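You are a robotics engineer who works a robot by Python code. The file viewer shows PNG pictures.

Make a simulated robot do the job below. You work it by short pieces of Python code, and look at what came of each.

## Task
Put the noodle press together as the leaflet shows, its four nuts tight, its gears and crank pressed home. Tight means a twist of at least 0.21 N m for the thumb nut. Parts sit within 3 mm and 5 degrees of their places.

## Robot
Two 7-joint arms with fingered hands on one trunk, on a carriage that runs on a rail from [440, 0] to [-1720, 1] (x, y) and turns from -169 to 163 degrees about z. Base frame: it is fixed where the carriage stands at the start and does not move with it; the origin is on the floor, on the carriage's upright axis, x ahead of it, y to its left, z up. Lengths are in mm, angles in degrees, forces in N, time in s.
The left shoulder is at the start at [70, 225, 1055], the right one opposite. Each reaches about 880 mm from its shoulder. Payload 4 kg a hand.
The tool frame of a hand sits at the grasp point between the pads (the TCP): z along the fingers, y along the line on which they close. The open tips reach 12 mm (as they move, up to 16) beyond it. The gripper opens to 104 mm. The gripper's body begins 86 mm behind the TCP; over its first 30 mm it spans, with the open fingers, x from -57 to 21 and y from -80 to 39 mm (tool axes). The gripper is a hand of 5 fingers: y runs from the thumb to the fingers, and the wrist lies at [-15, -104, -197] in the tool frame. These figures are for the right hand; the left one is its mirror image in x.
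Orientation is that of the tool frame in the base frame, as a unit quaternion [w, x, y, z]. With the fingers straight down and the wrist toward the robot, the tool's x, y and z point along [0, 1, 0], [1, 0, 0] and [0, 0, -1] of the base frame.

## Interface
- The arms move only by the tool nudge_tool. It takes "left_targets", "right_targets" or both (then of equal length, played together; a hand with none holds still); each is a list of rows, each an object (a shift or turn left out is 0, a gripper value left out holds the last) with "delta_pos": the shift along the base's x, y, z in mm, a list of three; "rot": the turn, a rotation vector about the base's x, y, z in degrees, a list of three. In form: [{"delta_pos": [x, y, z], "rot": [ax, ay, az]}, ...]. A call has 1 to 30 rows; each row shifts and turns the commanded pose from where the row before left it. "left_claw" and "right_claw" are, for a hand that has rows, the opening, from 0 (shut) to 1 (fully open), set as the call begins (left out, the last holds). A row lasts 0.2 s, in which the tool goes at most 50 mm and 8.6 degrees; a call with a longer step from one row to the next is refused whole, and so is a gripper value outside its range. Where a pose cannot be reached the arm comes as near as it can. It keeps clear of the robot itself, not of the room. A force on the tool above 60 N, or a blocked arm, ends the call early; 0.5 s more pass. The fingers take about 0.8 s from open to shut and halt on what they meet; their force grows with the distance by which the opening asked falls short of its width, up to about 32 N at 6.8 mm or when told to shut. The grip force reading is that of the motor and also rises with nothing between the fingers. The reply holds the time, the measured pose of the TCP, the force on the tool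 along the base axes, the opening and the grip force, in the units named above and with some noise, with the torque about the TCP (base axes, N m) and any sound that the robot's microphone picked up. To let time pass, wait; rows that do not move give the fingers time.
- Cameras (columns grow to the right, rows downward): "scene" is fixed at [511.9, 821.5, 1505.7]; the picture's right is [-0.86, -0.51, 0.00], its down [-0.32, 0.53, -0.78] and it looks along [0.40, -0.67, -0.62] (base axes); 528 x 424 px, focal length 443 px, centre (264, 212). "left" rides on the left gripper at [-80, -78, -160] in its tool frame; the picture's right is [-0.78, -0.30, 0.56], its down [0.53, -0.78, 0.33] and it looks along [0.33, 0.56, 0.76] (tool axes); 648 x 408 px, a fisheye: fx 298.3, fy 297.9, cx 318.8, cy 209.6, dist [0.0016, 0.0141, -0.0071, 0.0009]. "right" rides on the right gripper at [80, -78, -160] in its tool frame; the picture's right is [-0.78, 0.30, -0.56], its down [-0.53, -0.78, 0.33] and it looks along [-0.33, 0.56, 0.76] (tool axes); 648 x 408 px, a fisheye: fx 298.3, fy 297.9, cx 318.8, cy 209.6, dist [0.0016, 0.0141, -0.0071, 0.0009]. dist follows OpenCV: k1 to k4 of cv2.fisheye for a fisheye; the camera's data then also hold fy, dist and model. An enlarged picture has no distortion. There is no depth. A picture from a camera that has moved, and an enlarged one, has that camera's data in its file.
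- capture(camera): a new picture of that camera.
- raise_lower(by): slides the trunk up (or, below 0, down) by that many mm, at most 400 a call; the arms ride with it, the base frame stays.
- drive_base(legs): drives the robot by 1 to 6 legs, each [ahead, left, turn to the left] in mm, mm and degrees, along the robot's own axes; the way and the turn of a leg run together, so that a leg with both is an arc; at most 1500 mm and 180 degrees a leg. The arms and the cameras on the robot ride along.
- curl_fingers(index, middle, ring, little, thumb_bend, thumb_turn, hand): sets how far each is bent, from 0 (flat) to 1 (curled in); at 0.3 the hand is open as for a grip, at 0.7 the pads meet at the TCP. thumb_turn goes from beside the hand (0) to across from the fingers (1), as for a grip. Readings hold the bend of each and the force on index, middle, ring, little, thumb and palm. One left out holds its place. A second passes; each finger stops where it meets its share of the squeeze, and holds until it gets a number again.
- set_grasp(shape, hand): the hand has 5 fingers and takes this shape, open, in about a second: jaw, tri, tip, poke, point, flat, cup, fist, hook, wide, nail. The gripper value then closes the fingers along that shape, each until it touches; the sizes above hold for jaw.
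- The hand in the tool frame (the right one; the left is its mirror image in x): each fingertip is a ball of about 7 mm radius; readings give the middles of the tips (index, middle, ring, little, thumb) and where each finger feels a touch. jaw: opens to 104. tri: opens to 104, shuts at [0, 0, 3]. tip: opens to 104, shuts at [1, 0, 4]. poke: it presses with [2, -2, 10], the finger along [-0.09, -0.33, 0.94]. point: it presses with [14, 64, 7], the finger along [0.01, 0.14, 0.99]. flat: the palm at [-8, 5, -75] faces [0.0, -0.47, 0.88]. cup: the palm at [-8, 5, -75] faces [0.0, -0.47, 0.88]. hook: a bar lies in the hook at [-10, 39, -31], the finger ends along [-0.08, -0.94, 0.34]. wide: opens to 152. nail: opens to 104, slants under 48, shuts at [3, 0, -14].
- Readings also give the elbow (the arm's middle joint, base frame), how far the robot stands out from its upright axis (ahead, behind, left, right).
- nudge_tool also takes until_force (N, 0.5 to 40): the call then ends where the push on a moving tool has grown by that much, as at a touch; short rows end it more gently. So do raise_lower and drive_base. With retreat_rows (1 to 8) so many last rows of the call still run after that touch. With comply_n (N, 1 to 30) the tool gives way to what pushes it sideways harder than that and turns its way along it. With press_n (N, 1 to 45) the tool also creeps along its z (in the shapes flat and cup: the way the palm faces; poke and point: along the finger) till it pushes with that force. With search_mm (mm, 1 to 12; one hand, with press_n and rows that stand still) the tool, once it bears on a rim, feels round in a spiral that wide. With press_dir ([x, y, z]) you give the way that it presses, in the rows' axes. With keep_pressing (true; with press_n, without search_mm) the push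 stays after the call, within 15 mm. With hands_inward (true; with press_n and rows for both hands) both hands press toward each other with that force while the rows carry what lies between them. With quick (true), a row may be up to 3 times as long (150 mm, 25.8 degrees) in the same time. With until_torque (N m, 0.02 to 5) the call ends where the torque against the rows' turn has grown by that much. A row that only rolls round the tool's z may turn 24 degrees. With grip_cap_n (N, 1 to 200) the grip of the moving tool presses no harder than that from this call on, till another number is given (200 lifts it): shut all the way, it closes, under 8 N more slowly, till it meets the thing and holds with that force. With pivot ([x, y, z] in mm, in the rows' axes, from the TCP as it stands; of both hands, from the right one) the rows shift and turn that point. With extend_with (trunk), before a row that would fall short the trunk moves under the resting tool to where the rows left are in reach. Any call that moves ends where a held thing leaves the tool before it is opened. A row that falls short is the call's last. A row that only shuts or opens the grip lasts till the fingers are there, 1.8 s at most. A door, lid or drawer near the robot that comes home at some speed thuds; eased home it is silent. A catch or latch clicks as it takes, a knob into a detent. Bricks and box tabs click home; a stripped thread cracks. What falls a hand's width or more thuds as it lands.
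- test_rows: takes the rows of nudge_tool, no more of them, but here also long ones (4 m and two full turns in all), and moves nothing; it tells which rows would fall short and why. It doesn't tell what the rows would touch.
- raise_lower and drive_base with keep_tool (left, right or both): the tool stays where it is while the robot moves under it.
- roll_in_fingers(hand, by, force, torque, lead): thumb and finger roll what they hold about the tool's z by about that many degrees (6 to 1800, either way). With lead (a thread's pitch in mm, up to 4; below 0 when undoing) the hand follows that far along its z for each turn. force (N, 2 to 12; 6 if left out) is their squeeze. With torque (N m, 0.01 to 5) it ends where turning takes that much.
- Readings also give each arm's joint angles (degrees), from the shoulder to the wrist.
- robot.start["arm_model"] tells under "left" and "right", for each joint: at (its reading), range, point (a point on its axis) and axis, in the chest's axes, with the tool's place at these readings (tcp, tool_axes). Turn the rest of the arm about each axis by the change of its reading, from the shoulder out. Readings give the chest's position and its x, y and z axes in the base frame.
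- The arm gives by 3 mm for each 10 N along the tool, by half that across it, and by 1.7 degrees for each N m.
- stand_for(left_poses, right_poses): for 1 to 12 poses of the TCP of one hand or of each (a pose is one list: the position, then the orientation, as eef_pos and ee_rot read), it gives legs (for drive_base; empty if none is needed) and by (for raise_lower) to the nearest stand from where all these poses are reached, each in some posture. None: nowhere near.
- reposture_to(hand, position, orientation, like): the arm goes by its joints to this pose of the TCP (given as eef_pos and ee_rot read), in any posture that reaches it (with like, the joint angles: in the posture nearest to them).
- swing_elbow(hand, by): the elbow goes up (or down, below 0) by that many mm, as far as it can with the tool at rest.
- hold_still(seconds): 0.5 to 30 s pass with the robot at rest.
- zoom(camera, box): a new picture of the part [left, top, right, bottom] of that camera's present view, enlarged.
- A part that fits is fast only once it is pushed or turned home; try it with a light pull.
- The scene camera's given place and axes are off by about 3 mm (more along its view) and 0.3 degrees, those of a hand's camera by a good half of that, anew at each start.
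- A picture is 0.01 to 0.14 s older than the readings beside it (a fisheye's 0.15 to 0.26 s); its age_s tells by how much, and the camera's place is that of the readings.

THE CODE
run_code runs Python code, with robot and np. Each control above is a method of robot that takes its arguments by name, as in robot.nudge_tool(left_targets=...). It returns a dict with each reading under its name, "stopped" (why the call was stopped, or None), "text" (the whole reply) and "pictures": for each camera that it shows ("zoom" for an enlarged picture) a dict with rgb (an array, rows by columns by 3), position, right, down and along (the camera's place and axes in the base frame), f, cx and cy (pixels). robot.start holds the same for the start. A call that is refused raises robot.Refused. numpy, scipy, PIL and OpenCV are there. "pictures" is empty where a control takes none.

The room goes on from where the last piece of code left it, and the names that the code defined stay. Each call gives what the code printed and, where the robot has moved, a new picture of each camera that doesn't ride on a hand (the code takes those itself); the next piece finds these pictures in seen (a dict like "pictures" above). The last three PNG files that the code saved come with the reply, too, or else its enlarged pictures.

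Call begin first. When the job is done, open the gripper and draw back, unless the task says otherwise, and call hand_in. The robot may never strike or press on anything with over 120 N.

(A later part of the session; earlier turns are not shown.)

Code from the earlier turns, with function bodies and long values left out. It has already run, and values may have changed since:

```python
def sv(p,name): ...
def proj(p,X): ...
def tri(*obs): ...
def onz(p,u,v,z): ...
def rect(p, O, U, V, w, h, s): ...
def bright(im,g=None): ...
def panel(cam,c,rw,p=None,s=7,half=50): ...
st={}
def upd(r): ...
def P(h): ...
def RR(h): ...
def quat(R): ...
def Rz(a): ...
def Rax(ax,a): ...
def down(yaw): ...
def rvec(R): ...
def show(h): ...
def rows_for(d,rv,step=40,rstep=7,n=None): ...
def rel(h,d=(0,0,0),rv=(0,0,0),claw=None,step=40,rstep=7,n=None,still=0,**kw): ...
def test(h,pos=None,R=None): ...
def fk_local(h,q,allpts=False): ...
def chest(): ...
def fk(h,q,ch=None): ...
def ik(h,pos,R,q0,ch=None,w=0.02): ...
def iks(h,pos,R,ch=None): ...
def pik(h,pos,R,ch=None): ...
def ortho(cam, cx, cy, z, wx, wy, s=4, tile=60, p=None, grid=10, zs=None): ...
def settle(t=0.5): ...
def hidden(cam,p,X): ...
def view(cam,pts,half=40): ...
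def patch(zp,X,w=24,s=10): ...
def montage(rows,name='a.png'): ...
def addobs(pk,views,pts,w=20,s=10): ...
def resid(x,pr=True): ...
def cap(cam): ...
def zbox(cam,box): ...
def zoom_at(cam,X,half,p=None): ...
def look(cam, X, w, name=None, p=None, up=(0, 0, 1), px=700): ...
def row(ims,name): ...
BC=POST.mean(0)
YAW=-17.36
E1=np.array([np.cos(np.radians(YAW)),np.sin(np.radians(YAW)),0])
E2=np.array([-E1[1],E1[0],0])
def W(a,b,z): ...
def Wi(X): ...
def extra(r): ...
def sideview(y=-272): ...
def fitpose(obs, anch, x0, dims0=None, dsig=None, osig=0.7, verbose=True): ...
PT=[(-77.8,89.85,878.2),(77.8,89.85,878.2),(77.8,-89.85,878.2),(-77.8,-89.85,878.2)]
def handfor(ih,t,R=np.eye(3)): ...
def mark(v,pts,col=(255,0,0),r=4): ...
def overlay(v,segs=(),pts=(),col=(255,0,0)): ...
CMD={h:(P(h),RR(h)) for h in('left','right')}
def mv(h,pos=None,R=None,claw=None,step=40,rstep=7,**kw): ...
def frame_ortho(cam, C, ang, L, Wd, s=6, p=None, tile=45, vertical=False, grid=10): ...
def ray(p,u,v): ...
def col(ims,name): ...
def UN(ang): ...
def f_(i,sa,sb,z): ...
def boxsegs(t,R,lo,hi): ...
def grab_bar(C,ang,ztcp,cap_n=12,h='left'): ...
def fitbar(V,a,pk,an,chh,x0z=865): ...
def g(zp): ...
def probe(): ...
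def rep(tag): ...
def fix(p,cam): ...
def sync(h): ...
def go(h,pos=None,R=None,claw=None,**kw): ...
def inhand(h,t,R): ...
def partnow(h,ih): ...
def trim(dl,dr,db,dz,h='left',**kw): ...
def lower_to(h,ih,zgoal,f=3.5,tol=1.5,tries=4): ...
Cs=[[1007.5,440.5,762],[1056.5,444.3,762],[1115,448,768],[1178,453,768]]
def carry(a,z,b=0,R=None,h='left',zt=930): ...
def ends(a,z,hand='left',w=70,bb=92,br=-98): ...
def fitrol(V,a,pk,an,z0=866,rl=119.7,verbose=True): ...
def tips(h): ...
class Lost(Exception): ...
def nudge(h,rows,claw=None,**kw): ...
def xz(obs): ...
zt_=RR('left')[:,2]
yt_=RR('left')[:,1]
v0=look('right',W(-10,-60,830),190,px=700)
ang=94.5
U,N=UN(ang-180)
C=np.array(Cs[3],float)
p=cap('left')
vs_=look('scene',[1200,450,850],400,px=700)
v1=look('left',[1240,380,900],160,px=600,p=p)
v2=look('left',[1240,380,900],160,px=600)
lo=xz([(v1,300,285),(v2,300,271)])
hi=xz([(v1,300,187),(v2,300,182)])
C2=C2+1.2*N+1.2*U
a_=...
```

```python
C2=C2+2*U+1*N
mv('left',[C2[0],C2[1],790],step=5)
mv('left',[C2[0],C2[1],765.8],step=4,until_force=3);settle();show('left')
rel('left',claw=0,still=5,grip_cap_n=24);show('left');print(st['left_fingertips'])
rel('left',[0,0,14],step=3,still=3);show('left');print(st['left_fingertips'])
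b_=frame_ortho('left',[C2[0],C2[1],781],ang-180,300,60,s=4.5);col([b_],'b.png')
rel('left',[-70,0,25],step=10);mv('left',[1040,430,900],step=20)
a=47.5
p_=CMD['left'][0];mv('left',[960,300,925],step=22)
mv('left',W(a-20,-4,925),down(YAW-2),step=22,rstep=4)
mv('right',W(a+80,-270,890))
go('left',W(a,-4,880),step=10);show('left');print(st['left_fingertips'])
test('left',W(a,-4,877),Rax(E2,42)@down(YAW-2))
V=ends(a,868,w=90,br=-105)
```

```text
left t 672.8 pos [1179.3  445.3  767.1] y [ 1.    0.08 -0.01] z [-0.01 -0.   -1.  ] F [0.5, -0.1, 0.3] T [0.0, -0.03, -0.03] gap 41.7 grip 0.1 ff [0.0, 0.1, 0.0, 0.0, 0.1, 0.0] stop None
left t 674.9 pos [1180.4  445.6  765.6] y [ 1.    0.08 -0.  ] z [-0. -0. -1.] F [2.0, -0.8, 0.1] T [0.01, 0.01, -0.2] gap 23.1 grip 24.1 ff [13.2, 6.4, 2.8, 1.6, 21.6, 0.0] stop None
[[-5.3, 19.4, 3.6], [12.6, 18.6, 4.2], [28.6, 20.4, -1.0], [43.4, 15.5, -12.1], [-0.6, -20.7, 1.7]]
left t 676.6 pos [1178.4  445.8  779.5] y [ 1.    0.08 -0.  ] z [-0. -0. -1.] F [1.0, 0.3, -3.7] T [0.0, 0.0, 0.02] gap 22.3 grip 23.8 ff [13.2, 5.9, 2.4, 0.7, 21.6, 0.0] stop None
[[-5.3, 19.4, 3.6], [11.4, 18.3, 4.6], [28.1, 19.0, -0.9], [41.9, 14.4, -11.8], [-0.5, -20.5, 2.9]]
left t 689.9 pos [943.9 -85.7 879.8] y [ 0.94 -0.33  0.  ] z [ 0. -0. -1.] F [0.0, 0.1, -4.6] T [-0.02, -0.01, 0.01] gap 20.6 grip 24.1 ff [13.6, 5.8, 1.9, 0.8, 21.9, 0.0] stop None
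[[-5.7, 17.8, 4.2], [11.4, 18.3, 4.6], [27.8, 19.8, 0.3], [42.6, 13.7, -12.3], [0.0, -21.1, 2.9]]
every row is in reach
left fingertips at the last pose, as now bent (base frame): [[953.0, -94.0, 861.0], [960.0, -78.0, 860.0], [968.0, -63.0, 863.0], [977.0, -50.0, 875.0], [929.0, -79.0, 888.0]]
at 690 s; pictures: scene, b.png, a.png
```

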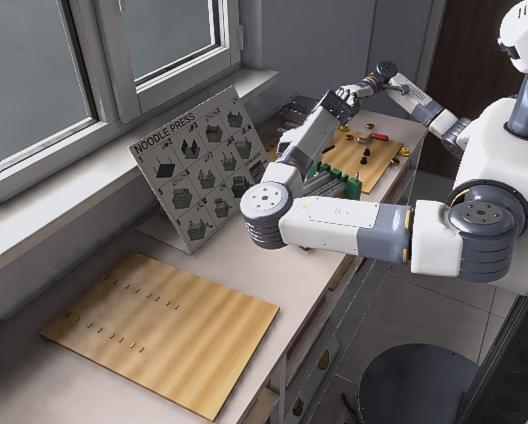

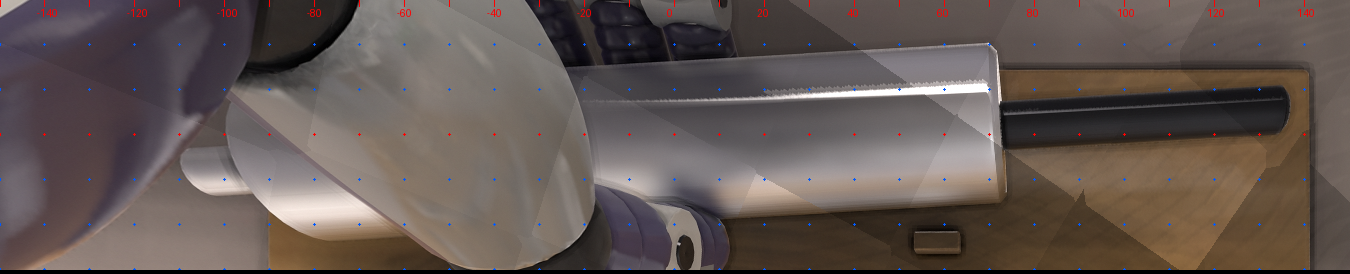

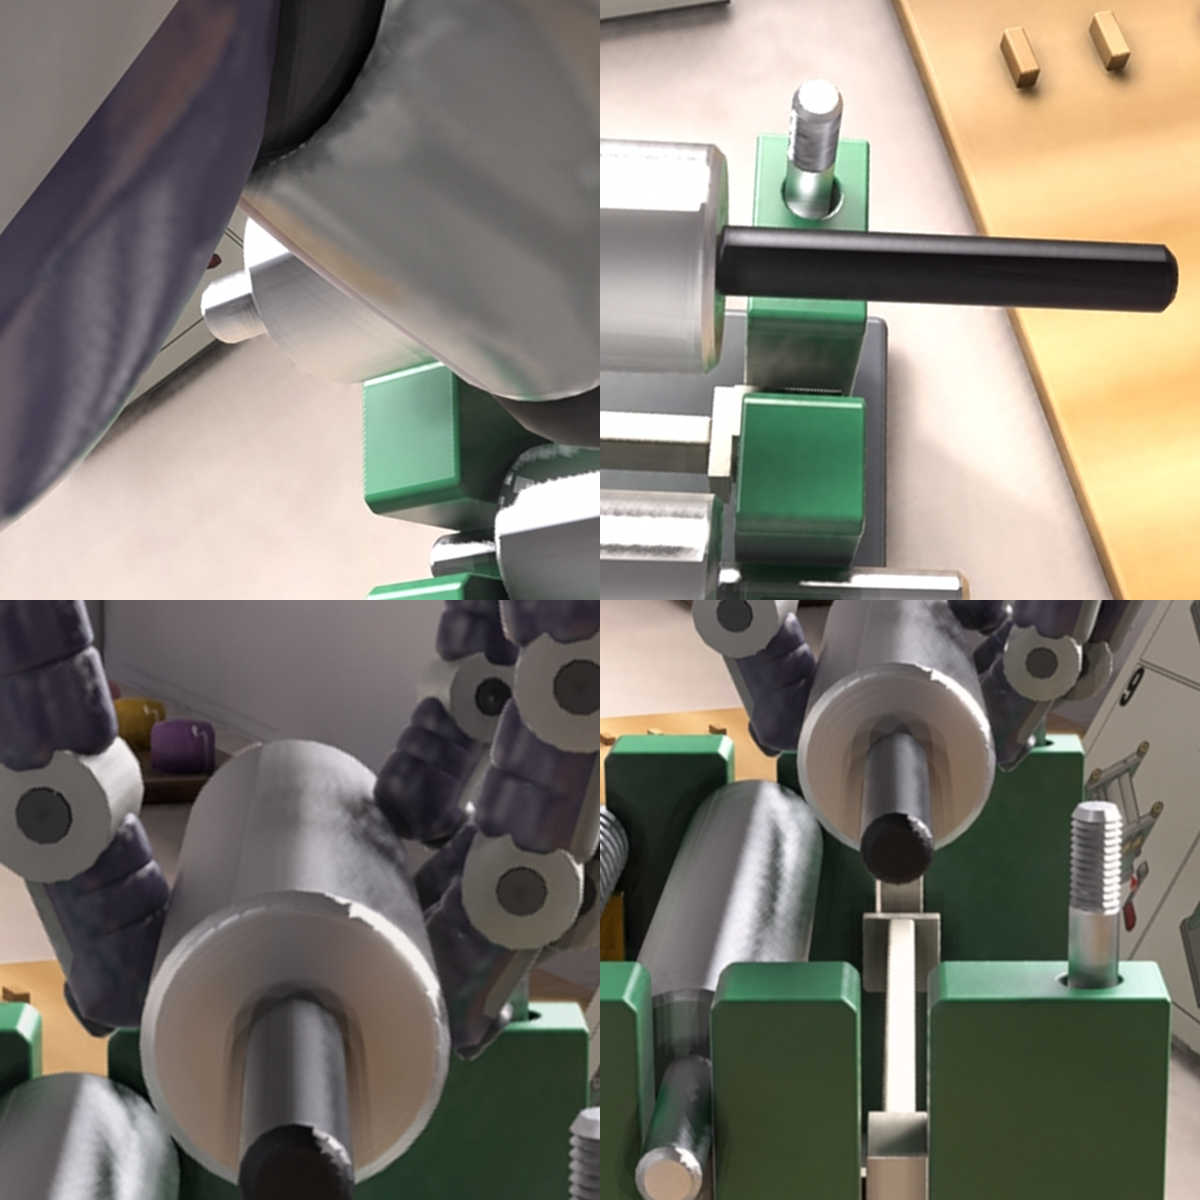

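```python
rel('left',[0,0,-3]-1.5*E2,E2*42,rstep=3,still=2);show('left');print(st['left_fingertips'],st['left_joint angles'],st['left_elbow'])
V=ends(a,868,w=90,br=-105)
```

```text
left t 693.4 pos [944.  -87.  876.9] y [ 0.7  -0.26 -0.67] z [-0.64  0.2  -0.74] F [-0.2, 0.3, -3.9] T [-0.02, 0.04, -0.01] gap 20.9 grip 24.0 ff [14.6, 6.4, 2.6, 0.2, 20.4, 0.1] stop None
[[-4.7, 18.5, 3.8], [9.8, 19.6, 3.5], [27.8, 19.8, 0.3], [42.8, 14.2, -12.6], [0.4, -20.7, 2.4]] [87.3, -3.9, -77.7, 58.2, 85.3, -101.6, 42.6] [828.5, 181.9, 1046.3]
at 693 s; pictures: scene, a.png
```

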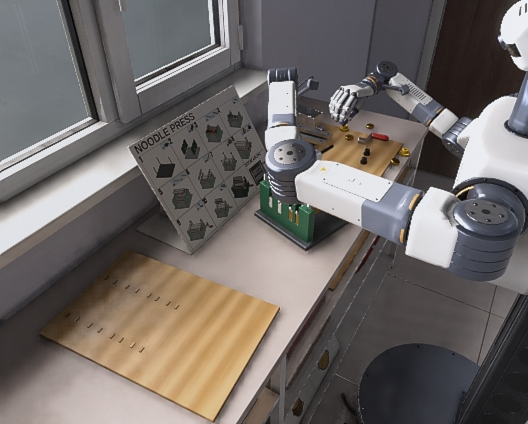

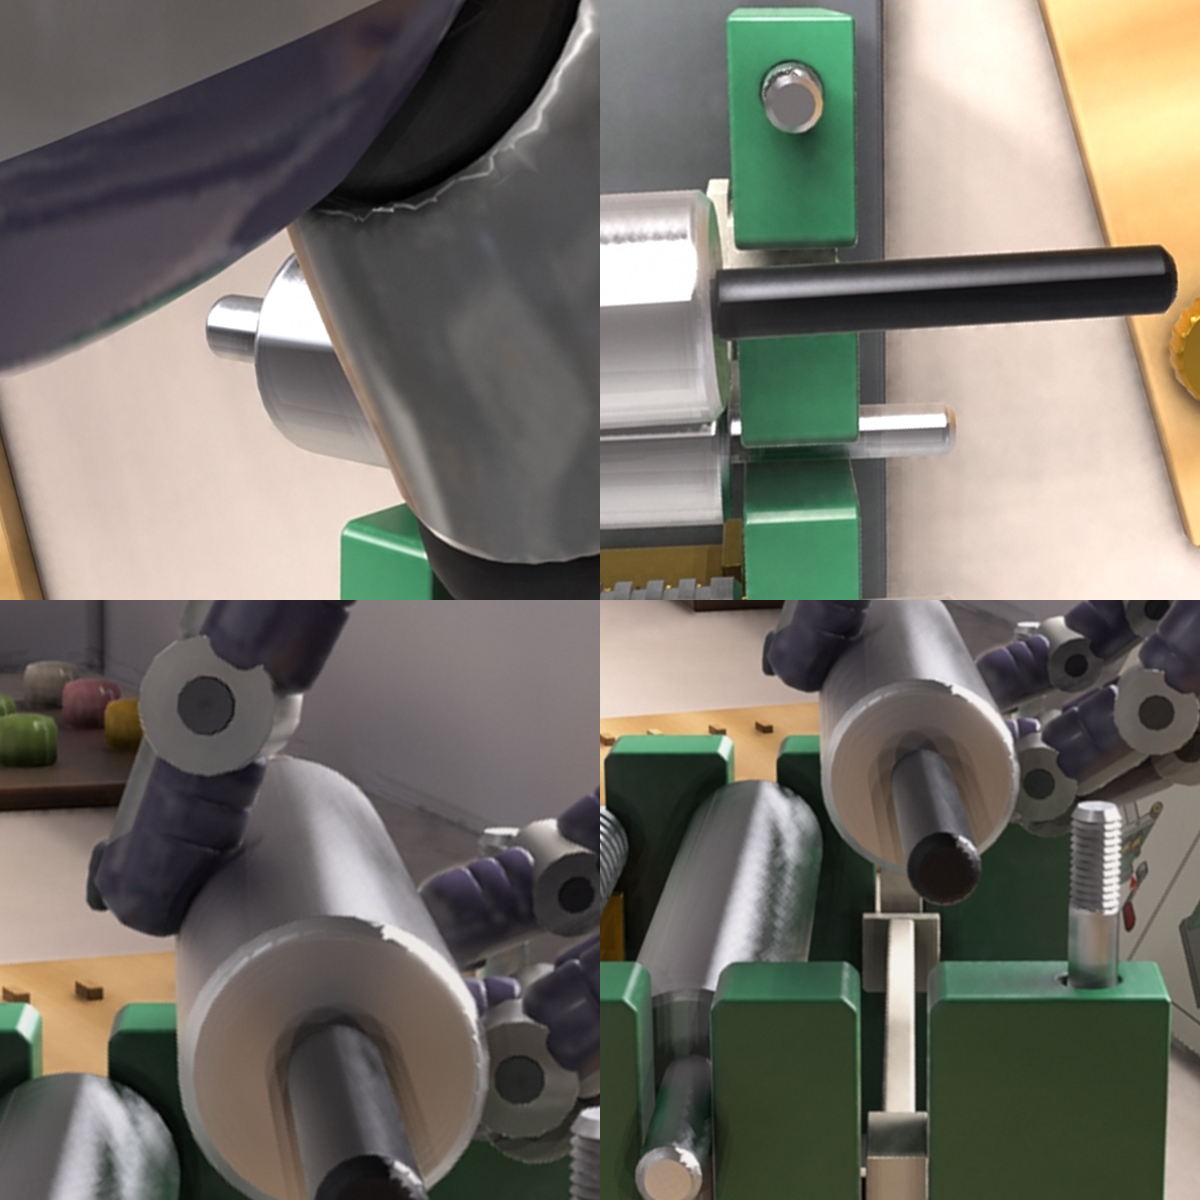

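```python
t,R=fitrol(V,a,{'0':(221,326),'1e':(568,279),'1b':(116,303),'2':(280,263),'3e':(345,268),'3b':(320,178)},
 [(1,(137,248),(a+5.5,-80.2,848)),(1,(256,246),(a+5.5,-99.5,848)),(3,(261,408),(a-5.5,-99.5,848)),(3,(329,408),(a+5.5,-99.5,848)),(2,(108,434),(19,80.2,848))],z0=875,rl=140.5)
IH=inhand('left',t,R)
pos,Rh=handfor(IH,[a,-0.3,870]);go('left',pos,Rh,step=3,rstep=1);print(partnow('left',IH))
r=rel('left',[0,0,-12],step=2,until_force=4);settle();print(partnow('left',IH),st['left_wrist_force'],st['left_torque'])
V=ends(a,855,w=80)
```

```text
pose [ 48.26  -0.02 877.06  -1.65   2.33] off [ 0.66  0.22 -2.53  0.39 -0.23 -1.21] res [0.08 0.32 0.37 0.03 0.1  0.27 0.12 0.17 0.24 0.55 0.95]
ends [ 44.6   89.87 874.46] [ 51.93 -89.9  879.65] tcp [ 47.5  -5.5 877. ]
(array([ 47.5,  -0.3, 870. ]), array([0., 0., 0.]))
(array([ 47.5,  -0.3, 858. ]), array([0., 0., 0.])) [-0.3, -0.3, -4.4] [0.01, -0.02, -0.03]
at 698 s; pictures: scene, a.png
```

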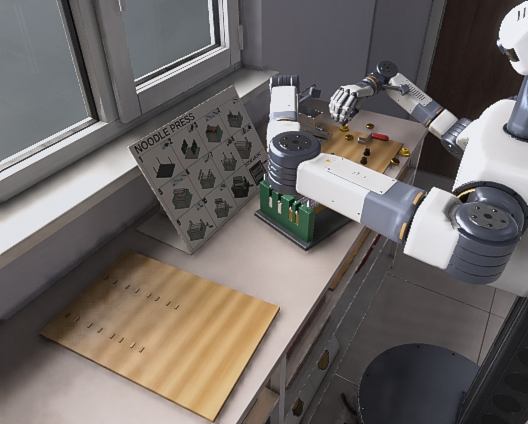

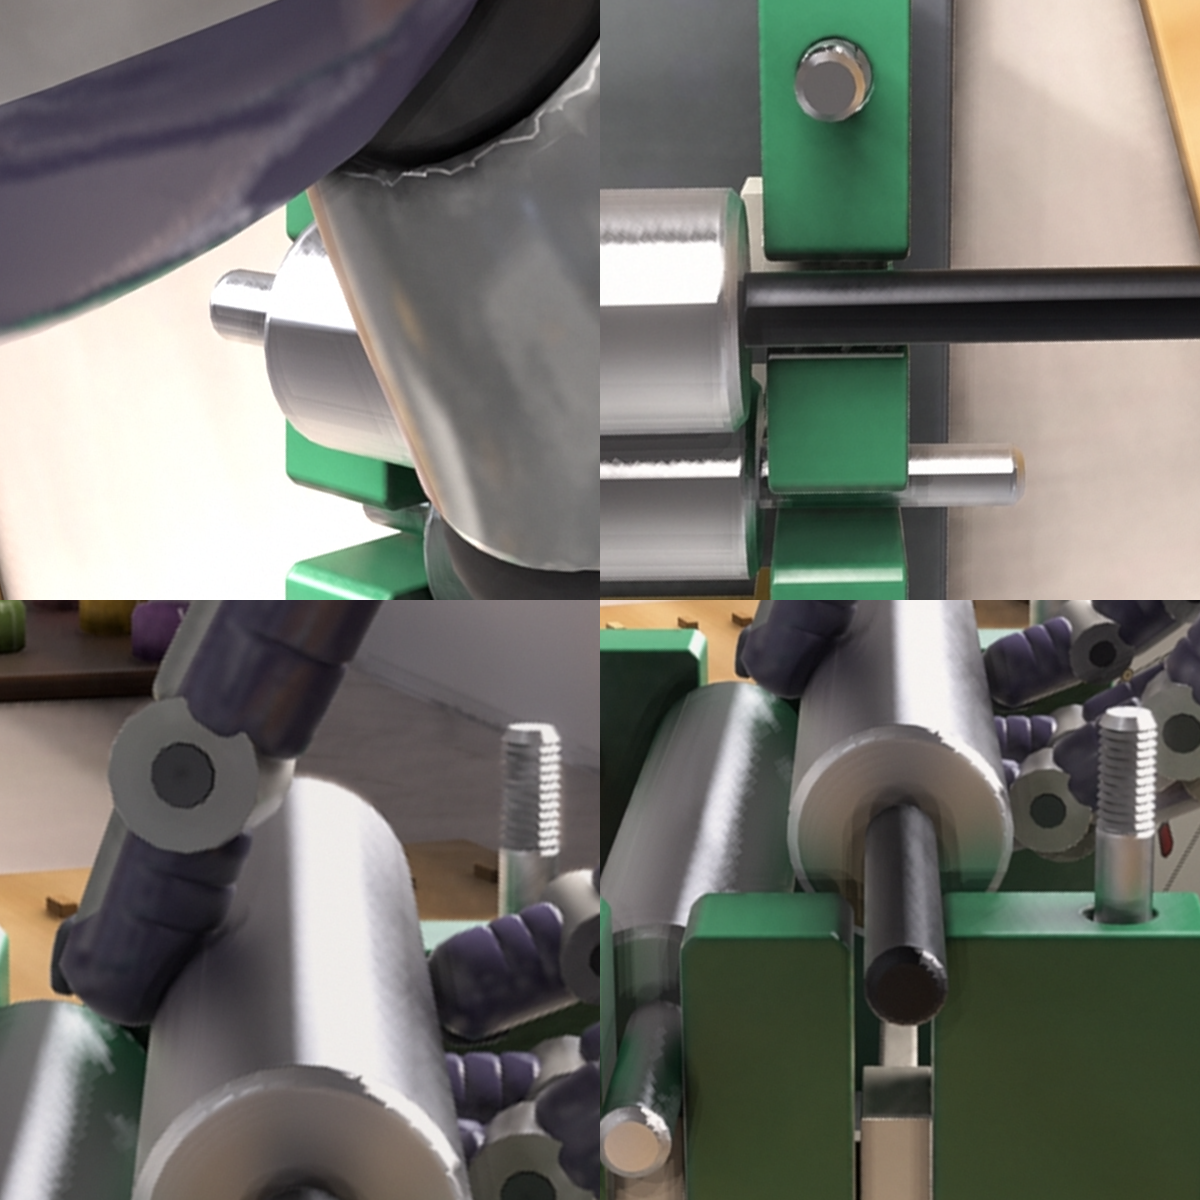

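```python
trim(0.3,-1.2,-0.4,0)
r=rel('left',[0,0,-32],step=2,until_force=4);settle();print(partnow('left',IH),st['left_wrist_force'],st['left_torque'])
V=ends(a,840,w=80)
```

```text
(array([ 47.1 ,  -0.71, 858.  ]), array([ 0.  ,  0.  , -0.48])) [0.2, 0.1, -4.0] [0.0, 0.01, 0.02]
  >> stopped in row 13 (left hand): the force on the tool changed by as much as was asked; the commanded pose now lies on the row's line, as far along as the tool got
(array([ 47.1 ,  -0.71, 835.91]), array([ 0.  ,  0.  , -0.48])) [-0.3, -0.5, -3.2] [-0.02, 0.06, -0.03]
at 703 s; pictures: scene, a.png
```

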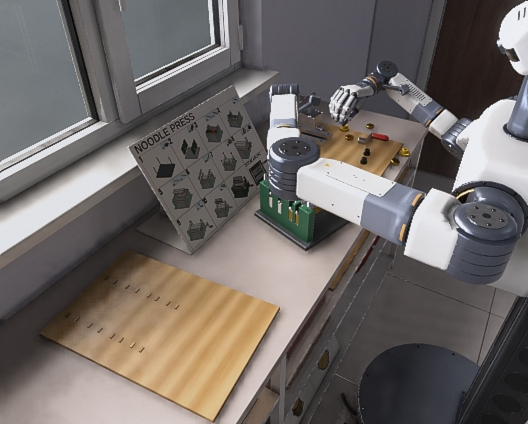

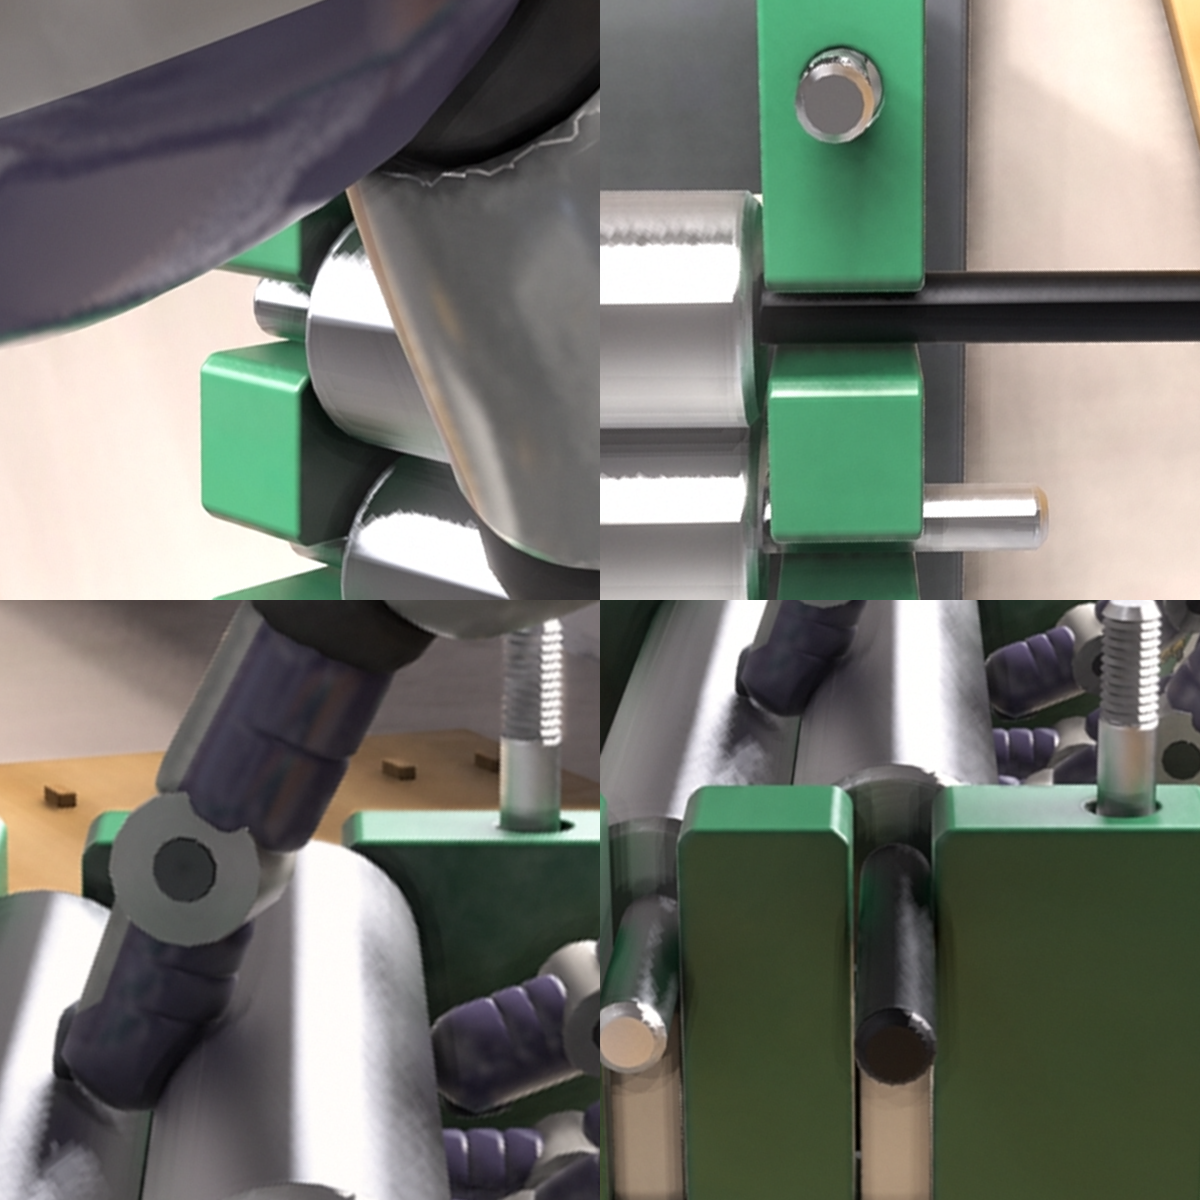

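```python
zt_=RR('left')[:,2];yt_=RR('left')[:,1];ims=[]
for g_ in (0.24,0.28,0.32,0.36):
    rel('left',claw=g_,still=2);print(st['left_finger_gap'],st['left_wrist_force'],st['left_finger forces']);ims.append(look('right',W(a,-60,835),90,px=400)['rgb'])
rel('left',-zt_*6,claw=0.40,n=3,still=1);print(st['left_wrist_force'],st['left_finger forces'])
r=rel('left',-zt_*35+[0,0,5],step=5,until_force=6);print(st['left_wrist_force'],st['left_finger forces'])
rel('left',[-10,0,50],step=15)
mv('left',W(10,60,950),down(YAW),step=20,rstep=5);settle()
row(ims,'a.png')
I,_=ortho('left',BC[0],BC[1]-15,835,260,300,s=3,grid=0)
row([look('right',W(0,-60,830),190,px=780),I],'b.png')
```

```text
25.9 [2.4, -0.4, -0.1] [10.3, 5.1, 2.1, 0.0, 18.3, 0.0]
29.9 [4.0, 0.0, -2.4] [1.6, 1.3, 0.6, 0.1, 1.0, 0.0]
34.5 [1.7, -0.5, -0.9] [1.1, 0.6, 0.0, 0.0, 0.0, 0.0]
37.1 [0.7, 0.5, -0.3] [0.2, 0.0, 0.1, 0.0, 0.0, 0.0]
[-0.6, -0.4, 0.5] [0.0, 0.0, 0.0, 0.0, 0.1, 0.0]
[-0.1, 0.5, -0.3] [0.0, 0.0, 0.0, 0.1, 0.0, 0.0]
at 714 s; pictures: scene, a.png, b.png
```

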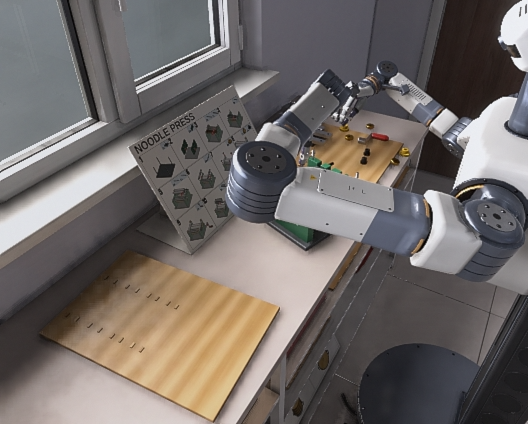

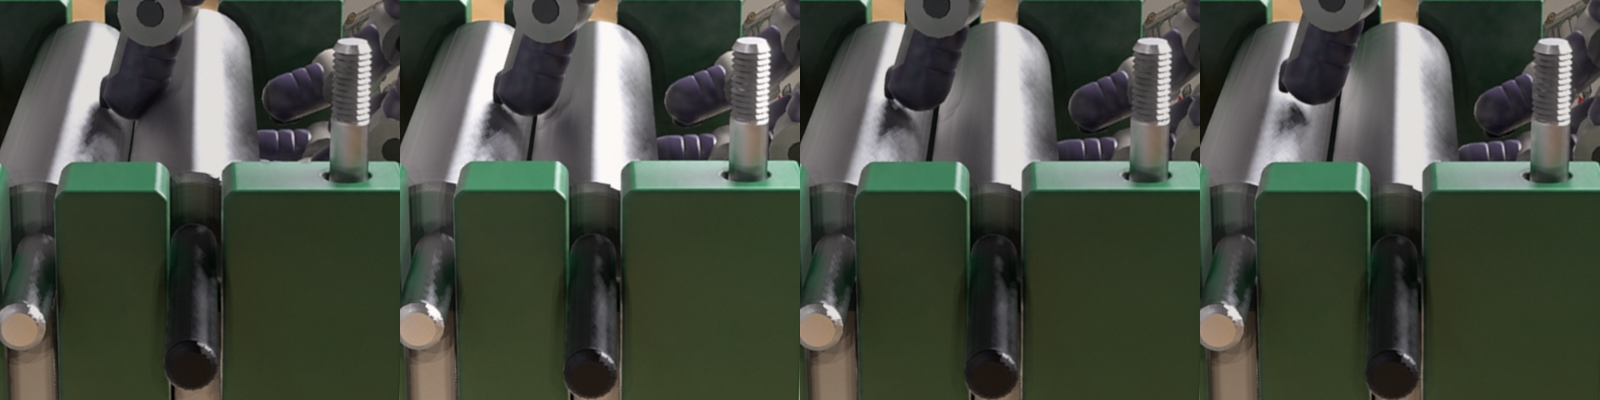

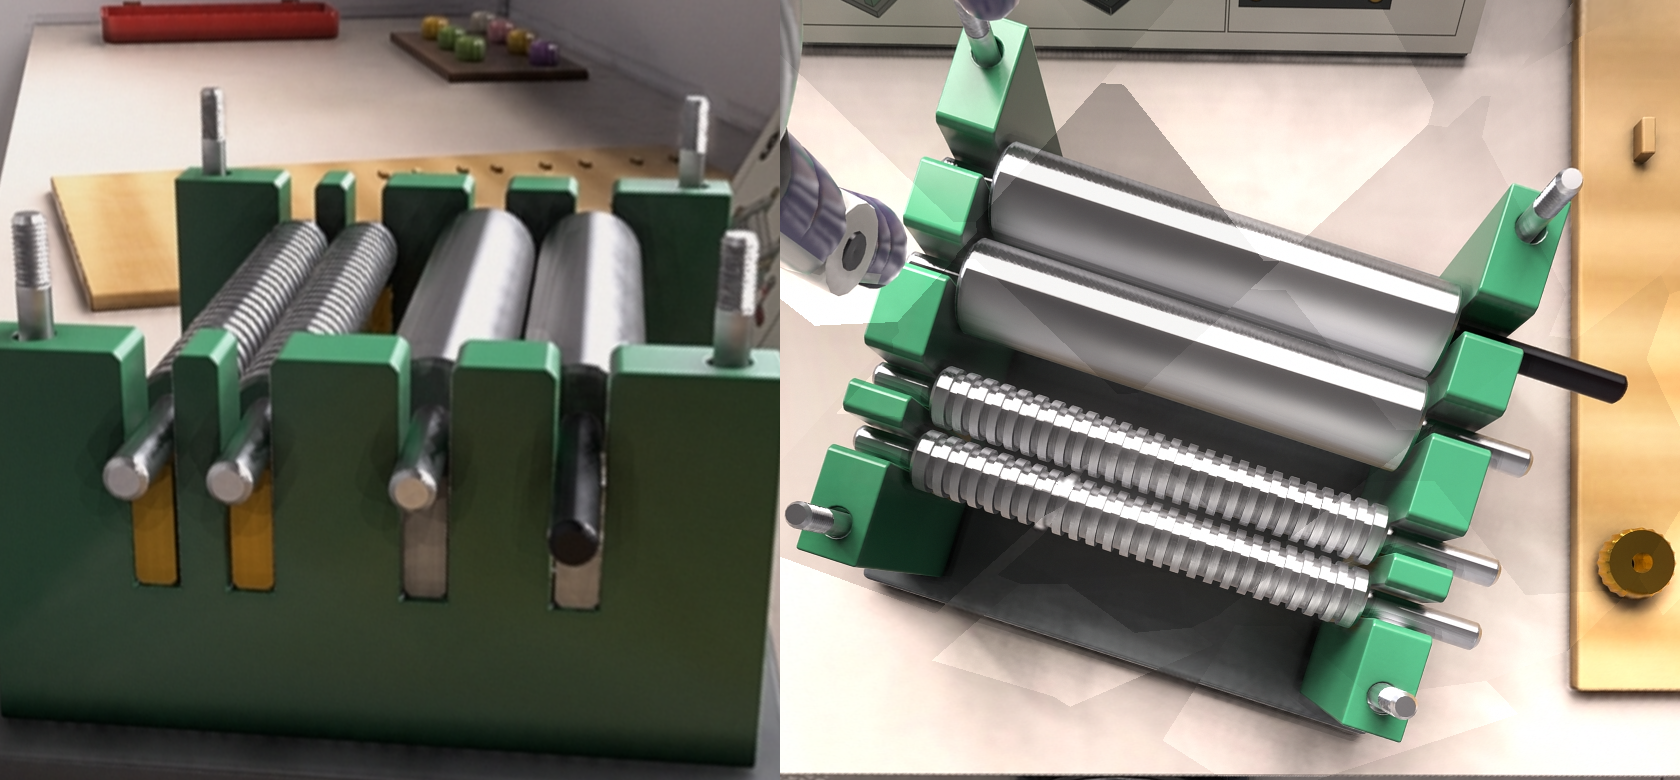

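```python
mv('left',[960,260,950],down(-40),step=30)
rel('right',[0,0,60]);mv('right',[1080,-500,930],down(0),claw=0.3);settle();p=cap('right');pC1=p;print(p['position'],st['right_joint angles'])
c1=frame_ortho('right',[1100,-435,778],0,210,110,s=5,p=p)
mv('right',[1020,-430,900],down(35));settle();p=cap('right');pC2=p;print(p['position'],st['right_joint angles'])
c2=frame_ortho('right',[1100,-435,778],0,210,110,s=5,p=p)
col([c1,c2],'a.png');sv(pC1,'b.png')
def chest_at(x,th,z=1055): return (np.array([x,0,z]),Rz(th))
for x,th,z in[(422,0,1055),(438,20,1020),(438,30,1020),(438,40,1000)]:
    print(x,th,z)
    for y in(-408,-462):
        q,e,m=ik('right',np.array([1100,y,775.]),down(90),np.array([83,31,-65,38,106,-94,-81.]),chest_at(x,th,z));print('  ',y,q.round(),round(e,1),round(m))
```

```text
[1002.47 -419.47 1088.27] [63.4, 52.8, -28.0, 69.2, 57.9, -82.1, -1.1]
[ 910.   -409.15 1057.62] [52.3, 57.9, -24.0, 80.8, 80.6, -84.0, -26.8]
422 0 1055
   -408 [  81.   28.  -63.    7.  100.  -96. -111.] 23.6 5
   -462 [  81.   32.  -63.    7.  100.  -96. -115.] 42.8 5
438 20 1020
   -408 [ 62.  70. -52.  44. 112. -97. -97.] 0.0 18
   -462 [  75.   64.  -62.   20.  108. -104. -111.] 0.0 11
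438 30 1020
   -408 [  15.   85.  -16.   49.  124.  -93. -100.] 0.0 22
   -462 [  51.   81.  -45.   29.  116. -102. -111.] 0.0 13
438 40 1000
   -408 [  84.  103.  -93.   50.  133.  -93. -104.] 0.0 22
   -462 [  73.   96.  -91.   28.  139. -101. -117.] 0.0 14
at 723 s; pictures: scene, a.png, b.png
```

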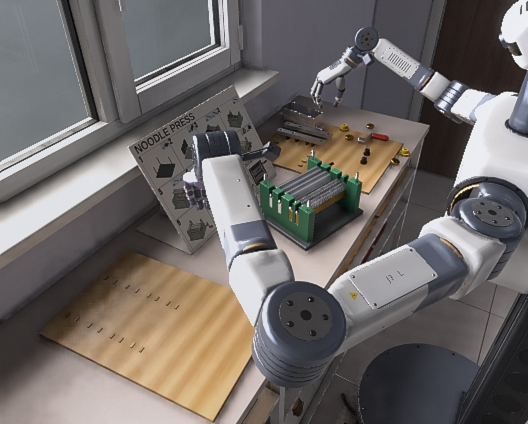

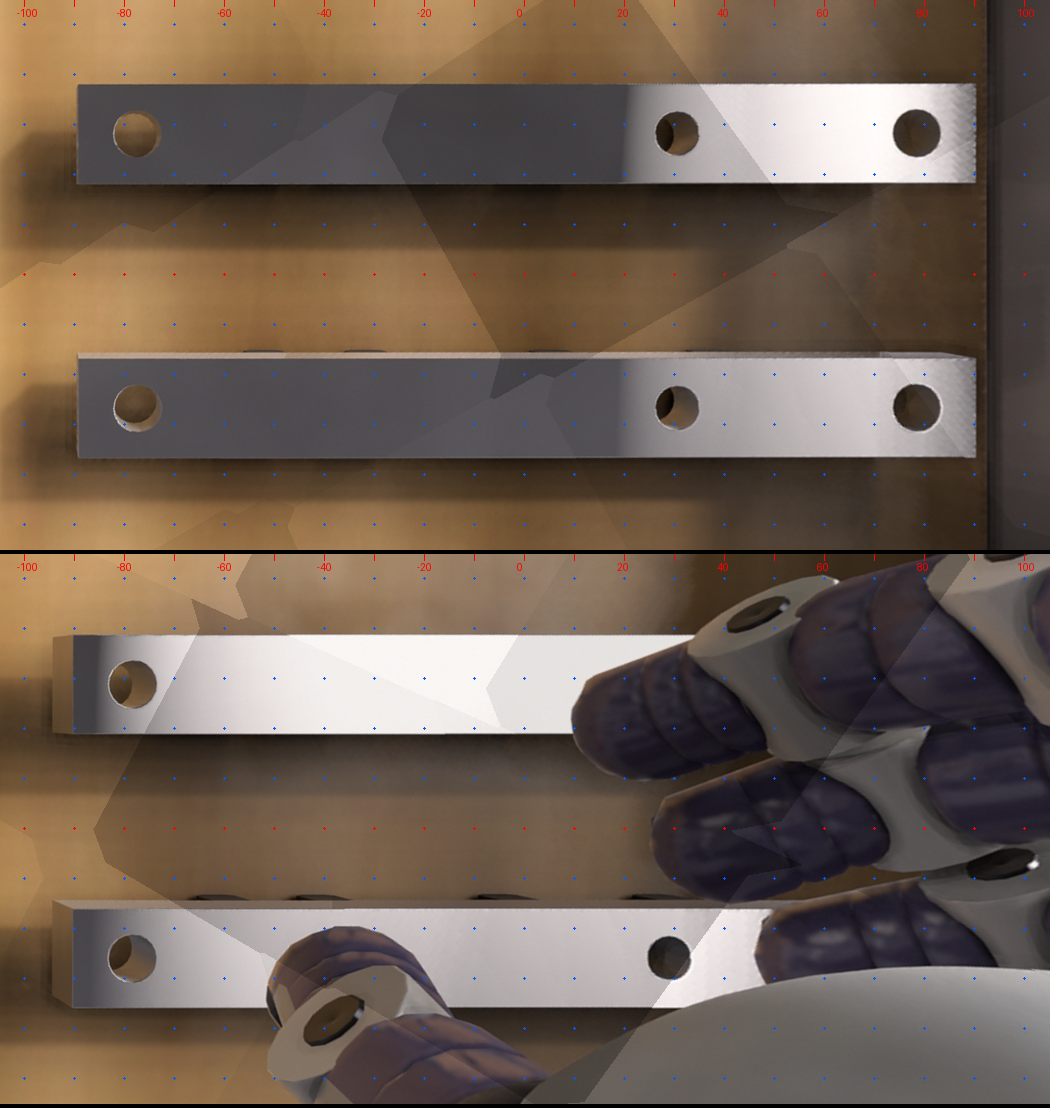

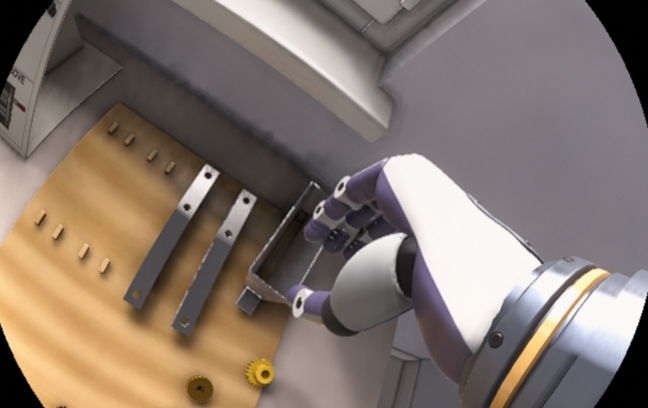

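```python
import inspect
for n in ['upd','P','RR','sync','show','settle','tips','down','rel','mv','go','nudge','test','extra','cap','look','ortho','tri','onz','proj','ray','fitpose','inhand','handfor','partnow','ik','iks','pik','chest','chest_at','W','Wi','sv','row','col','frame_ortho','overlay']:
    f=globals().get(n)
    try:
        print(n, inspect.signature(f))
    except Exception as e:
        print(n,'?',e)
show('left'); show('right')
print(BC,YAW,E1,E2,PT)
```

```text
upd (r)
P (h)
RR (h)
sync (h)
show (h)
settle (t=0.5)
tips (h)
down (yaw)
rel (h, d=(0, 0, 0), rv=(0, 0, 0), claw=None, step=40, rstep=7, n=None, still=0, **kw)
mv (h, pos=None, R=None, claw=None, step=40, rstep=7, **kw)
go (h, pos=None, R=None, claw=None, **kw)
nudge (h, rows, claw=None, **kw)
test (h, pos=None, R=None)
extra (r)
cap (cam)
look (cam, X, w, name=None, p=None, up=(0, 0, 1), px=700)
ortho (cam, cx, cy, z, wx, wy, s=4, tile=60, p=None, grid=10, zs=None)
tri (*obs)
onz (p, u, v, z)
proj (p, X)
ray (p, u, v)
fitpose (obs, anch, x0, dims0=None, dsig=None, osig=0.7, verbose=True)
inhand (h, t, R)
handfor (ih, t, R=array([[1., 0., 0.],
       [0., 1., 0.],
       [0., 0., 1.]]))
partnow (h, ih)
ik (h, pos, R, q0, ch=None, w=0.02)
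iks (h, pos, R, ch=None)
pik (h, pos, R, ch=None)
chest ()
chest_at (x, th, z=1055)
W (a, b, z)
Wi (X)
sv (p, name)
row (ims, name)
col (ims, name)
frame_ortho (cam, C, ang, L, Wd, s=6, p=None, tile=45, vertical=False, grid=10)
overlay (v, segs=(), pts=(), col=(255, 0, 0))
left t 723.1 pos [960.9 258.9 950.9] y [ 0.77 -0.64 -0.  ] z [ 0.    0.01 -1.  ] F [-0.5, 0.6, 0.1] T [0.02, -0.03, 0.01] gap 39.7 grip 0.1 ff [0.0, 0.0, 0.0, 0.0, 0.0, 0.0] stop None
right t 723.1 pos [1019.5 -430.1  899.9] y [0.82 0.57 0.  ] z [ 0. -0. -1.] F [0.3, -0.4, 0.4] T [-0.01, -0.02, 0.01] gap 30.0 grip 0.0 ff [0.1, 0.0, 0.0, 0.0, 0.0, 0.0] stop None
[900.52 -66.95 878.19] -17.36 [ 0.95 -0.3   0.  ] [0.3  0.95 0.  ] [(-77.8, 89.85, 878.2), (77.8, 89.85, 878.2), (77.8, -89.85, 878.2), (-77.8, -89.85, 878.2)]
at 723 s; pictures: none, as the robot has not moved
```

```python
ps=cap('scene'); pr=cap('right'); pl=cap('left')
sv(ps,'a.png'); sv(pr,'b.png'); sv(pl,'c.png')
print(st.keys())
```

```text
dict_keys(['stopped', 'text', 't', 'left_eef_pos', 'left_ee_rot', 'left_wrist_force', 'left_mean force', 'left_torque', 'left_finger_gap', 'left_grasp_force', 'left_shape', 'left_bend', 'left_finger forces', 'left_fingertips', 'left_joint angles', 'left_elbow', 'right_eef_pos', 'right_ee_rot', 'right_wrist_force', 'right_mean force', 'right_torque', 'right_finger_gap', 'right_grasp_force', 'right_shape', 'right_bend', 'right_finger forces', 'right_fingertips', 'right_joint angles', 'right_elbow', 'trunk travel left (down, up)', 'robot x, y, heading', 'stands out', 'chest position', 'chest axes', 'right hand out of reach, approached as far as the arm can', "right joints allow a turn about the tool's z of", "left joints allow a turn about the tool's z of", 'right_touch', 'stopped in row 11 (right hand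)', 'stopped in row 4 (right hand)', 'stopped in row 10 (right hand)', 'left_touch', 'stopped in row 11 (left hand)', 'stopped in row 3 (left hand)', 'stopped in row 9 (left hand)', 'stopped in row 5 (left hand)', 'stopped in row 6 (left hand)', 'stopped in row 4 (left hand)', 'stopped in row 13 (left hand)'])
at 723 s; pictures: a.png, b.png, c.png
```

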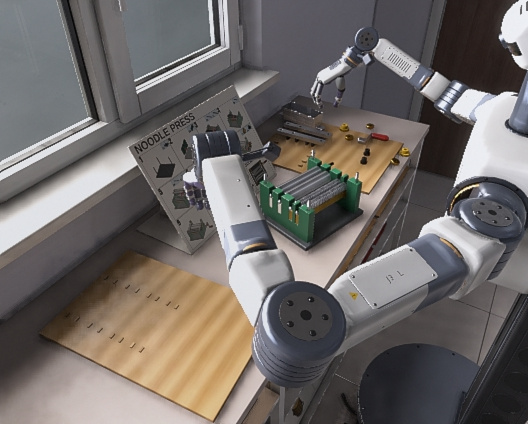

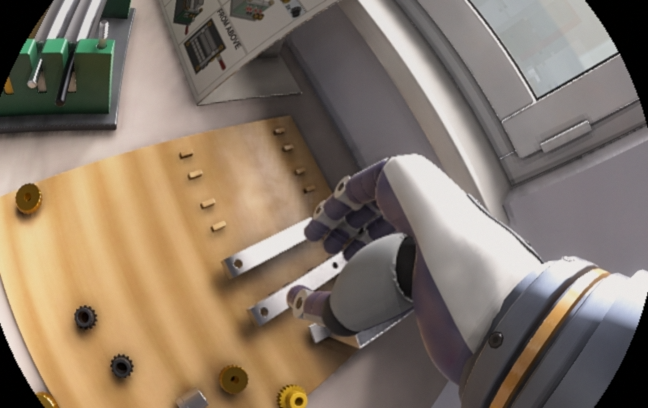

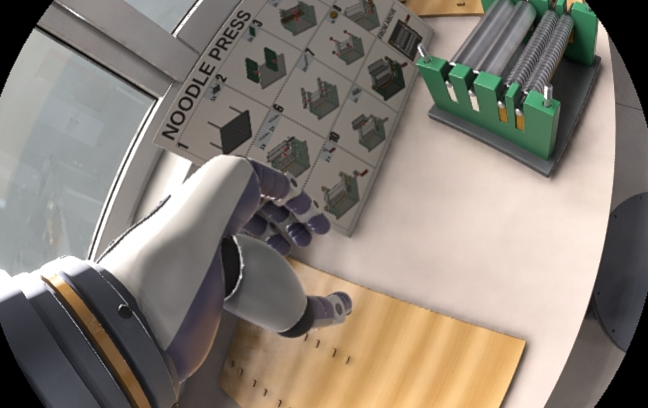

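```python
print(st['stands out'], st['trunk travel left (down, up)'], st['robot x, y, heading'], st['chest position'])
print(st['right_joint angles'], st['left_joint angles'])
def pose(p,R): return [float(v) for v in p]+[float(v) for v in quat(R)]
for lean in (0,8):
    Rg=Rax([0,1,0],-lean)@down(90)
    print(lean, Rg[:,2])
    ps_=[pose((1100,-406.7,775),Rg),pose((1100,-461.6,775),Rg),pose((1100,-461.6,850),Rg),pose(W(0,90,860),Rz(YAW)@Rg),pose(W(0,-90,860),Rz(YAW)@Rg),pose(W(0,90,930),Rz(YAW)@Rg)]
    r=robot.stand_for(right_poses=ps_)
    print(r['text'][:400])
for th in (0,10,15,20,25,30):
  for lean in (0,8):
    Rg=Rax([0,1,0],-lean)@down(90)
    print('th',th,'lean',lean)
    pik('right',np.array([1100,-461.6,775.]),Rg,chest_at(438,th,1020))
```

```text
[663.0, 2362.0, 600.0, 581.0] [-555.0, 385.0] [423.1, -0.0, 0.0] [422.5, 0.8, 1059.6]
[52.3, 57.9, -24.0, 80.8, 80.6, -84.0, -26.8] [95.5, 66.9, -81.5, 107.8, 95.0, -65.3, 1.7]
0 [ 0.  0. -1.]
legs: None
by: None
8 [ 0.14  0.   -0.99]
legs: None
by: None
th 0 lean 0
th 0 lean 8
th 10 lean 0
th 10 lean 8
    [  72.   54.  -49.   28.  100.  -98. -110.] margin 17 elbow [ 794. -437.  968.]
    [ 75.  56. -62.  28. -71.  96.  70.] margin 19 elbow [ 792. -441.  977.]
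th 15 lean 0
th 15 lean 8
    [  66.   64.  -50.   35.  107.  -96. -108.] margin 19 elbow [ 789. -449.  967.]
    [ 63.  63. -40.  35. -80.  99.  73.] margin 16 elbow [ 791. -446.  958.]
    [ 67.  65. -52.  35. -72.  96.  72.] margin 19 elbow [ 789. -450.  969.]
th 20 lean 0
    [  73.   64.  -56.   21.  104. -104. -111.] margin 11 elbow [ 834. -412.  982.]
    [ 72.  63. -52.  20. -79. 105.  69.] margin 10 elbow [ 834. -411.  980.]
    [ 79.  65. -76.  20. -61. 102.  68.] margin 13 elbow [ 833. -414.  992.]
th 20 lean 8
    [  59.   73.  -49.   40.  114.  -94. -108.] margin 21 elbow [ 787. -455.  974.]
    [ -64.  126.  -21.   40. -147.  -85. -138.] margin 2 elbow [ 848. -388. 1089.]
    [ 61.  74. -53.  40. -64.  94.  72.] margin 21 elbow [ 787. -455.  978.]
    [  48.   68.  -20.   40.   96. -101. -106.] margin 14 elbow [ 792. -444.  945.]
    [-61. 116.   5.  40.   4.  82.  52.] margin 5 elbow [ 819. -424. 1076.]
    [ 56.  73. -42.  40. -70.  96.  73.] margin 19 elbow [ 787. -453.  968.]
th 25 lean 0
    [  65.   73.  -54.   27.  111. -103. -110.] margin 12 elbow [ 830. -419.  983.]
    [ 69.  74. -64.  26. -63. 102.  69.] margin 13 elbow [ 830. -420.  989.]
th 25 lean 8
    [  37.   80.  -29.   42.  116.  -94. -108.] margin 21 elbow [ 787. -453.  976.]
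    [ -57.  120.  -29.   42. -148.  -85. -140.] margin 9 elbow [ 855. -382. 1096.]
    [ 34.  79. -23.  42. -67.  95.  72.] margin 20 elbow [ 788. -452.  970.]
    [-48. 107.   1.  42.  -7.  81.  54.] margin 18 elbow [ 814. -431. 1071.]
    [ 40.  81. -33.  42. -62.  93.  71.] margin 22 elbow [ 787. -454.  980.]
th 30 lean 0
    [  49.   81.  -42.   29.  115. -103. -111.] margin 12 elbow [ 831. -417.  986.]
    [ -66.  114.  -28.   29. -147.  -96. -133.] margin 0 elbow [ 878. -368. 1058.]
    [ 57.  82. -56.  29. -59. 101.  68.] margin 14 elbow [ 831. -418.  993.]
    [ -66.  101.   28.   29.  159.  -95. -119.] margin 0 elbow [ 842. -410. 1035.]
    [-60. 106.   1.  29.   0.  94.  55.] margin 6 elbow [ 855. -396. 1050.]
    [ 48.  80. -40.  29. -66. 103.  69.] margin 12 elbow [ 831. -417.  985.]
th 30 lean 8
    [  23.   92.  -40.   44.  141.  -87. -116.] margin 23 elbow [ 794. -447. 1024.]
    [ -48.  116.  -39.   44. -148.  -85. -142.] margin 16 elbow [ 864. -374. 1099.]
    [-19.  85.  19.  44. -56.  92.  69.] margin 23 elbow [ 790. -448.  993.]
    [  39.   91.  -54.   44.  139.  -87. -115.] margin 25 elbow [ 794. -447. 1021.]
    [ -6.  95. -19.  44. -31.  85.  61.] margin 30 elbow [ 799. -443. 1040.]
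at 723 s; pictures: scene
```

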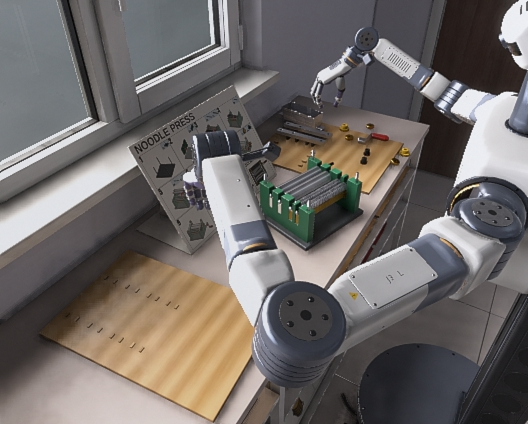

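```python
am=robot.start['arm_model']['right']
print([j['range'] for j in am['joints']] if 'joints' in am else am)
go('right',(1000,-430,930),down(60))
show('right')
r=robot.drive_base(legs=[[14,0,0]],keep_tool='both'); upd(r); print(r['stopped'],st['robot x, y, heading'])
r=robot.drive_base(legs=[[0,0,25]],keep_tool='both'); upd(r); print(r['stopped'],st['robot x, y, heading'])
r=robot.raise_lower(by=-35,keep_tool='both'); upd(r); print(r['stopped'],st['chest position'])
settle(0.5); sync('left'); sync('right'); show('left'); show('right')
print(st['right_joint angles'], st['left_joint angles'])
```

```text
{'at': [87.79, 46.5, -52.47, 101.7, -114.33, 101.2, -135.97], 'range': [[-66.0, 170.0], [-23.0, 147.0], [-147.0, 147.0], [2.0, 144.0], [-164.0, 164.0], [-115.0, 115.0], [-172.0, 172.0]], 'point': [[70.0, -155.0, 0.0], [70.0, -225.0, 0.0], [140.2, -299.0, -2.7], [315.8, -460.7, 2.7], [377.4, -402.9, 63.9], [474.6, -254.6, 190.1], [507.7, -254.6, 146.1]], 'axis': [[0.0, -1.0, 0.0], [-0.0386, 0.0, -0.9993], [0.6879, -0.7253, -0.0266], [-0.4109, -0.4194, 0.8095], [0.4464, 0.6816, 0.5798], [-0.555, 0.7191, -0.4181], [0.6018, 0.0001, -0.7986]], 'slides': [False, False, False, False, False, False, False], 'tcp': [579.0, -239.5, -7.2], 'tool_axes': [[0.0, 1.0, 0.0002], [1.0, 0.0, 0.0], [0.0, 0.0002, -1.0]]}
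right t 724.4 pos [ 999.7 -428.   928.8] y [0.5  0.87 0.01] z [ 0.01  0.   -1.  ] F [0.7, 0.1, -0.3] T [0.02, -0.01, -0.02] gap 30.0 grip 0.1 ff [0.0, 0.1, 0.0, 0.0, 0.0, 0.0] stop None
None [435.3, 2.7, 0.1]
None [435.8, -0.1, 10.2]
None [436.7, 0.5, 1030.3]
left t 729.8 pos [958.8 259.4 950.3] y [ 0.77 -0.64 -0.  ] z [ 0.  0. -1.] F [-0.1, -0.1, -1.3] T [-0.02, 0.0, -0.03] gap 39.7 grip 0.1 ff [0.1, 0.1, 0.0, 0.0, 0.0, 0.1] stop None
right t 729.8 pos [ 998.9 -426.6  930.7] y [ 0.5   0.87 -0.  ] z [ 0.   -0.01 -1.  ] F [0.5, 0.5, -0.8] T [0.01, 0.0, -0.01] gap 30.0 grip 0.2 ff [0.1, 0.0, 0.0, 0.1, 0.0, 0.1] stop None
[42.7, 74.8, -10.7, 80.2, 101.8, -96.6, -47.9] [97.4, 51.7, -79.7, 100.7, 97.4, -68.0, 0.4]
at 730 s; pictures: scene
```

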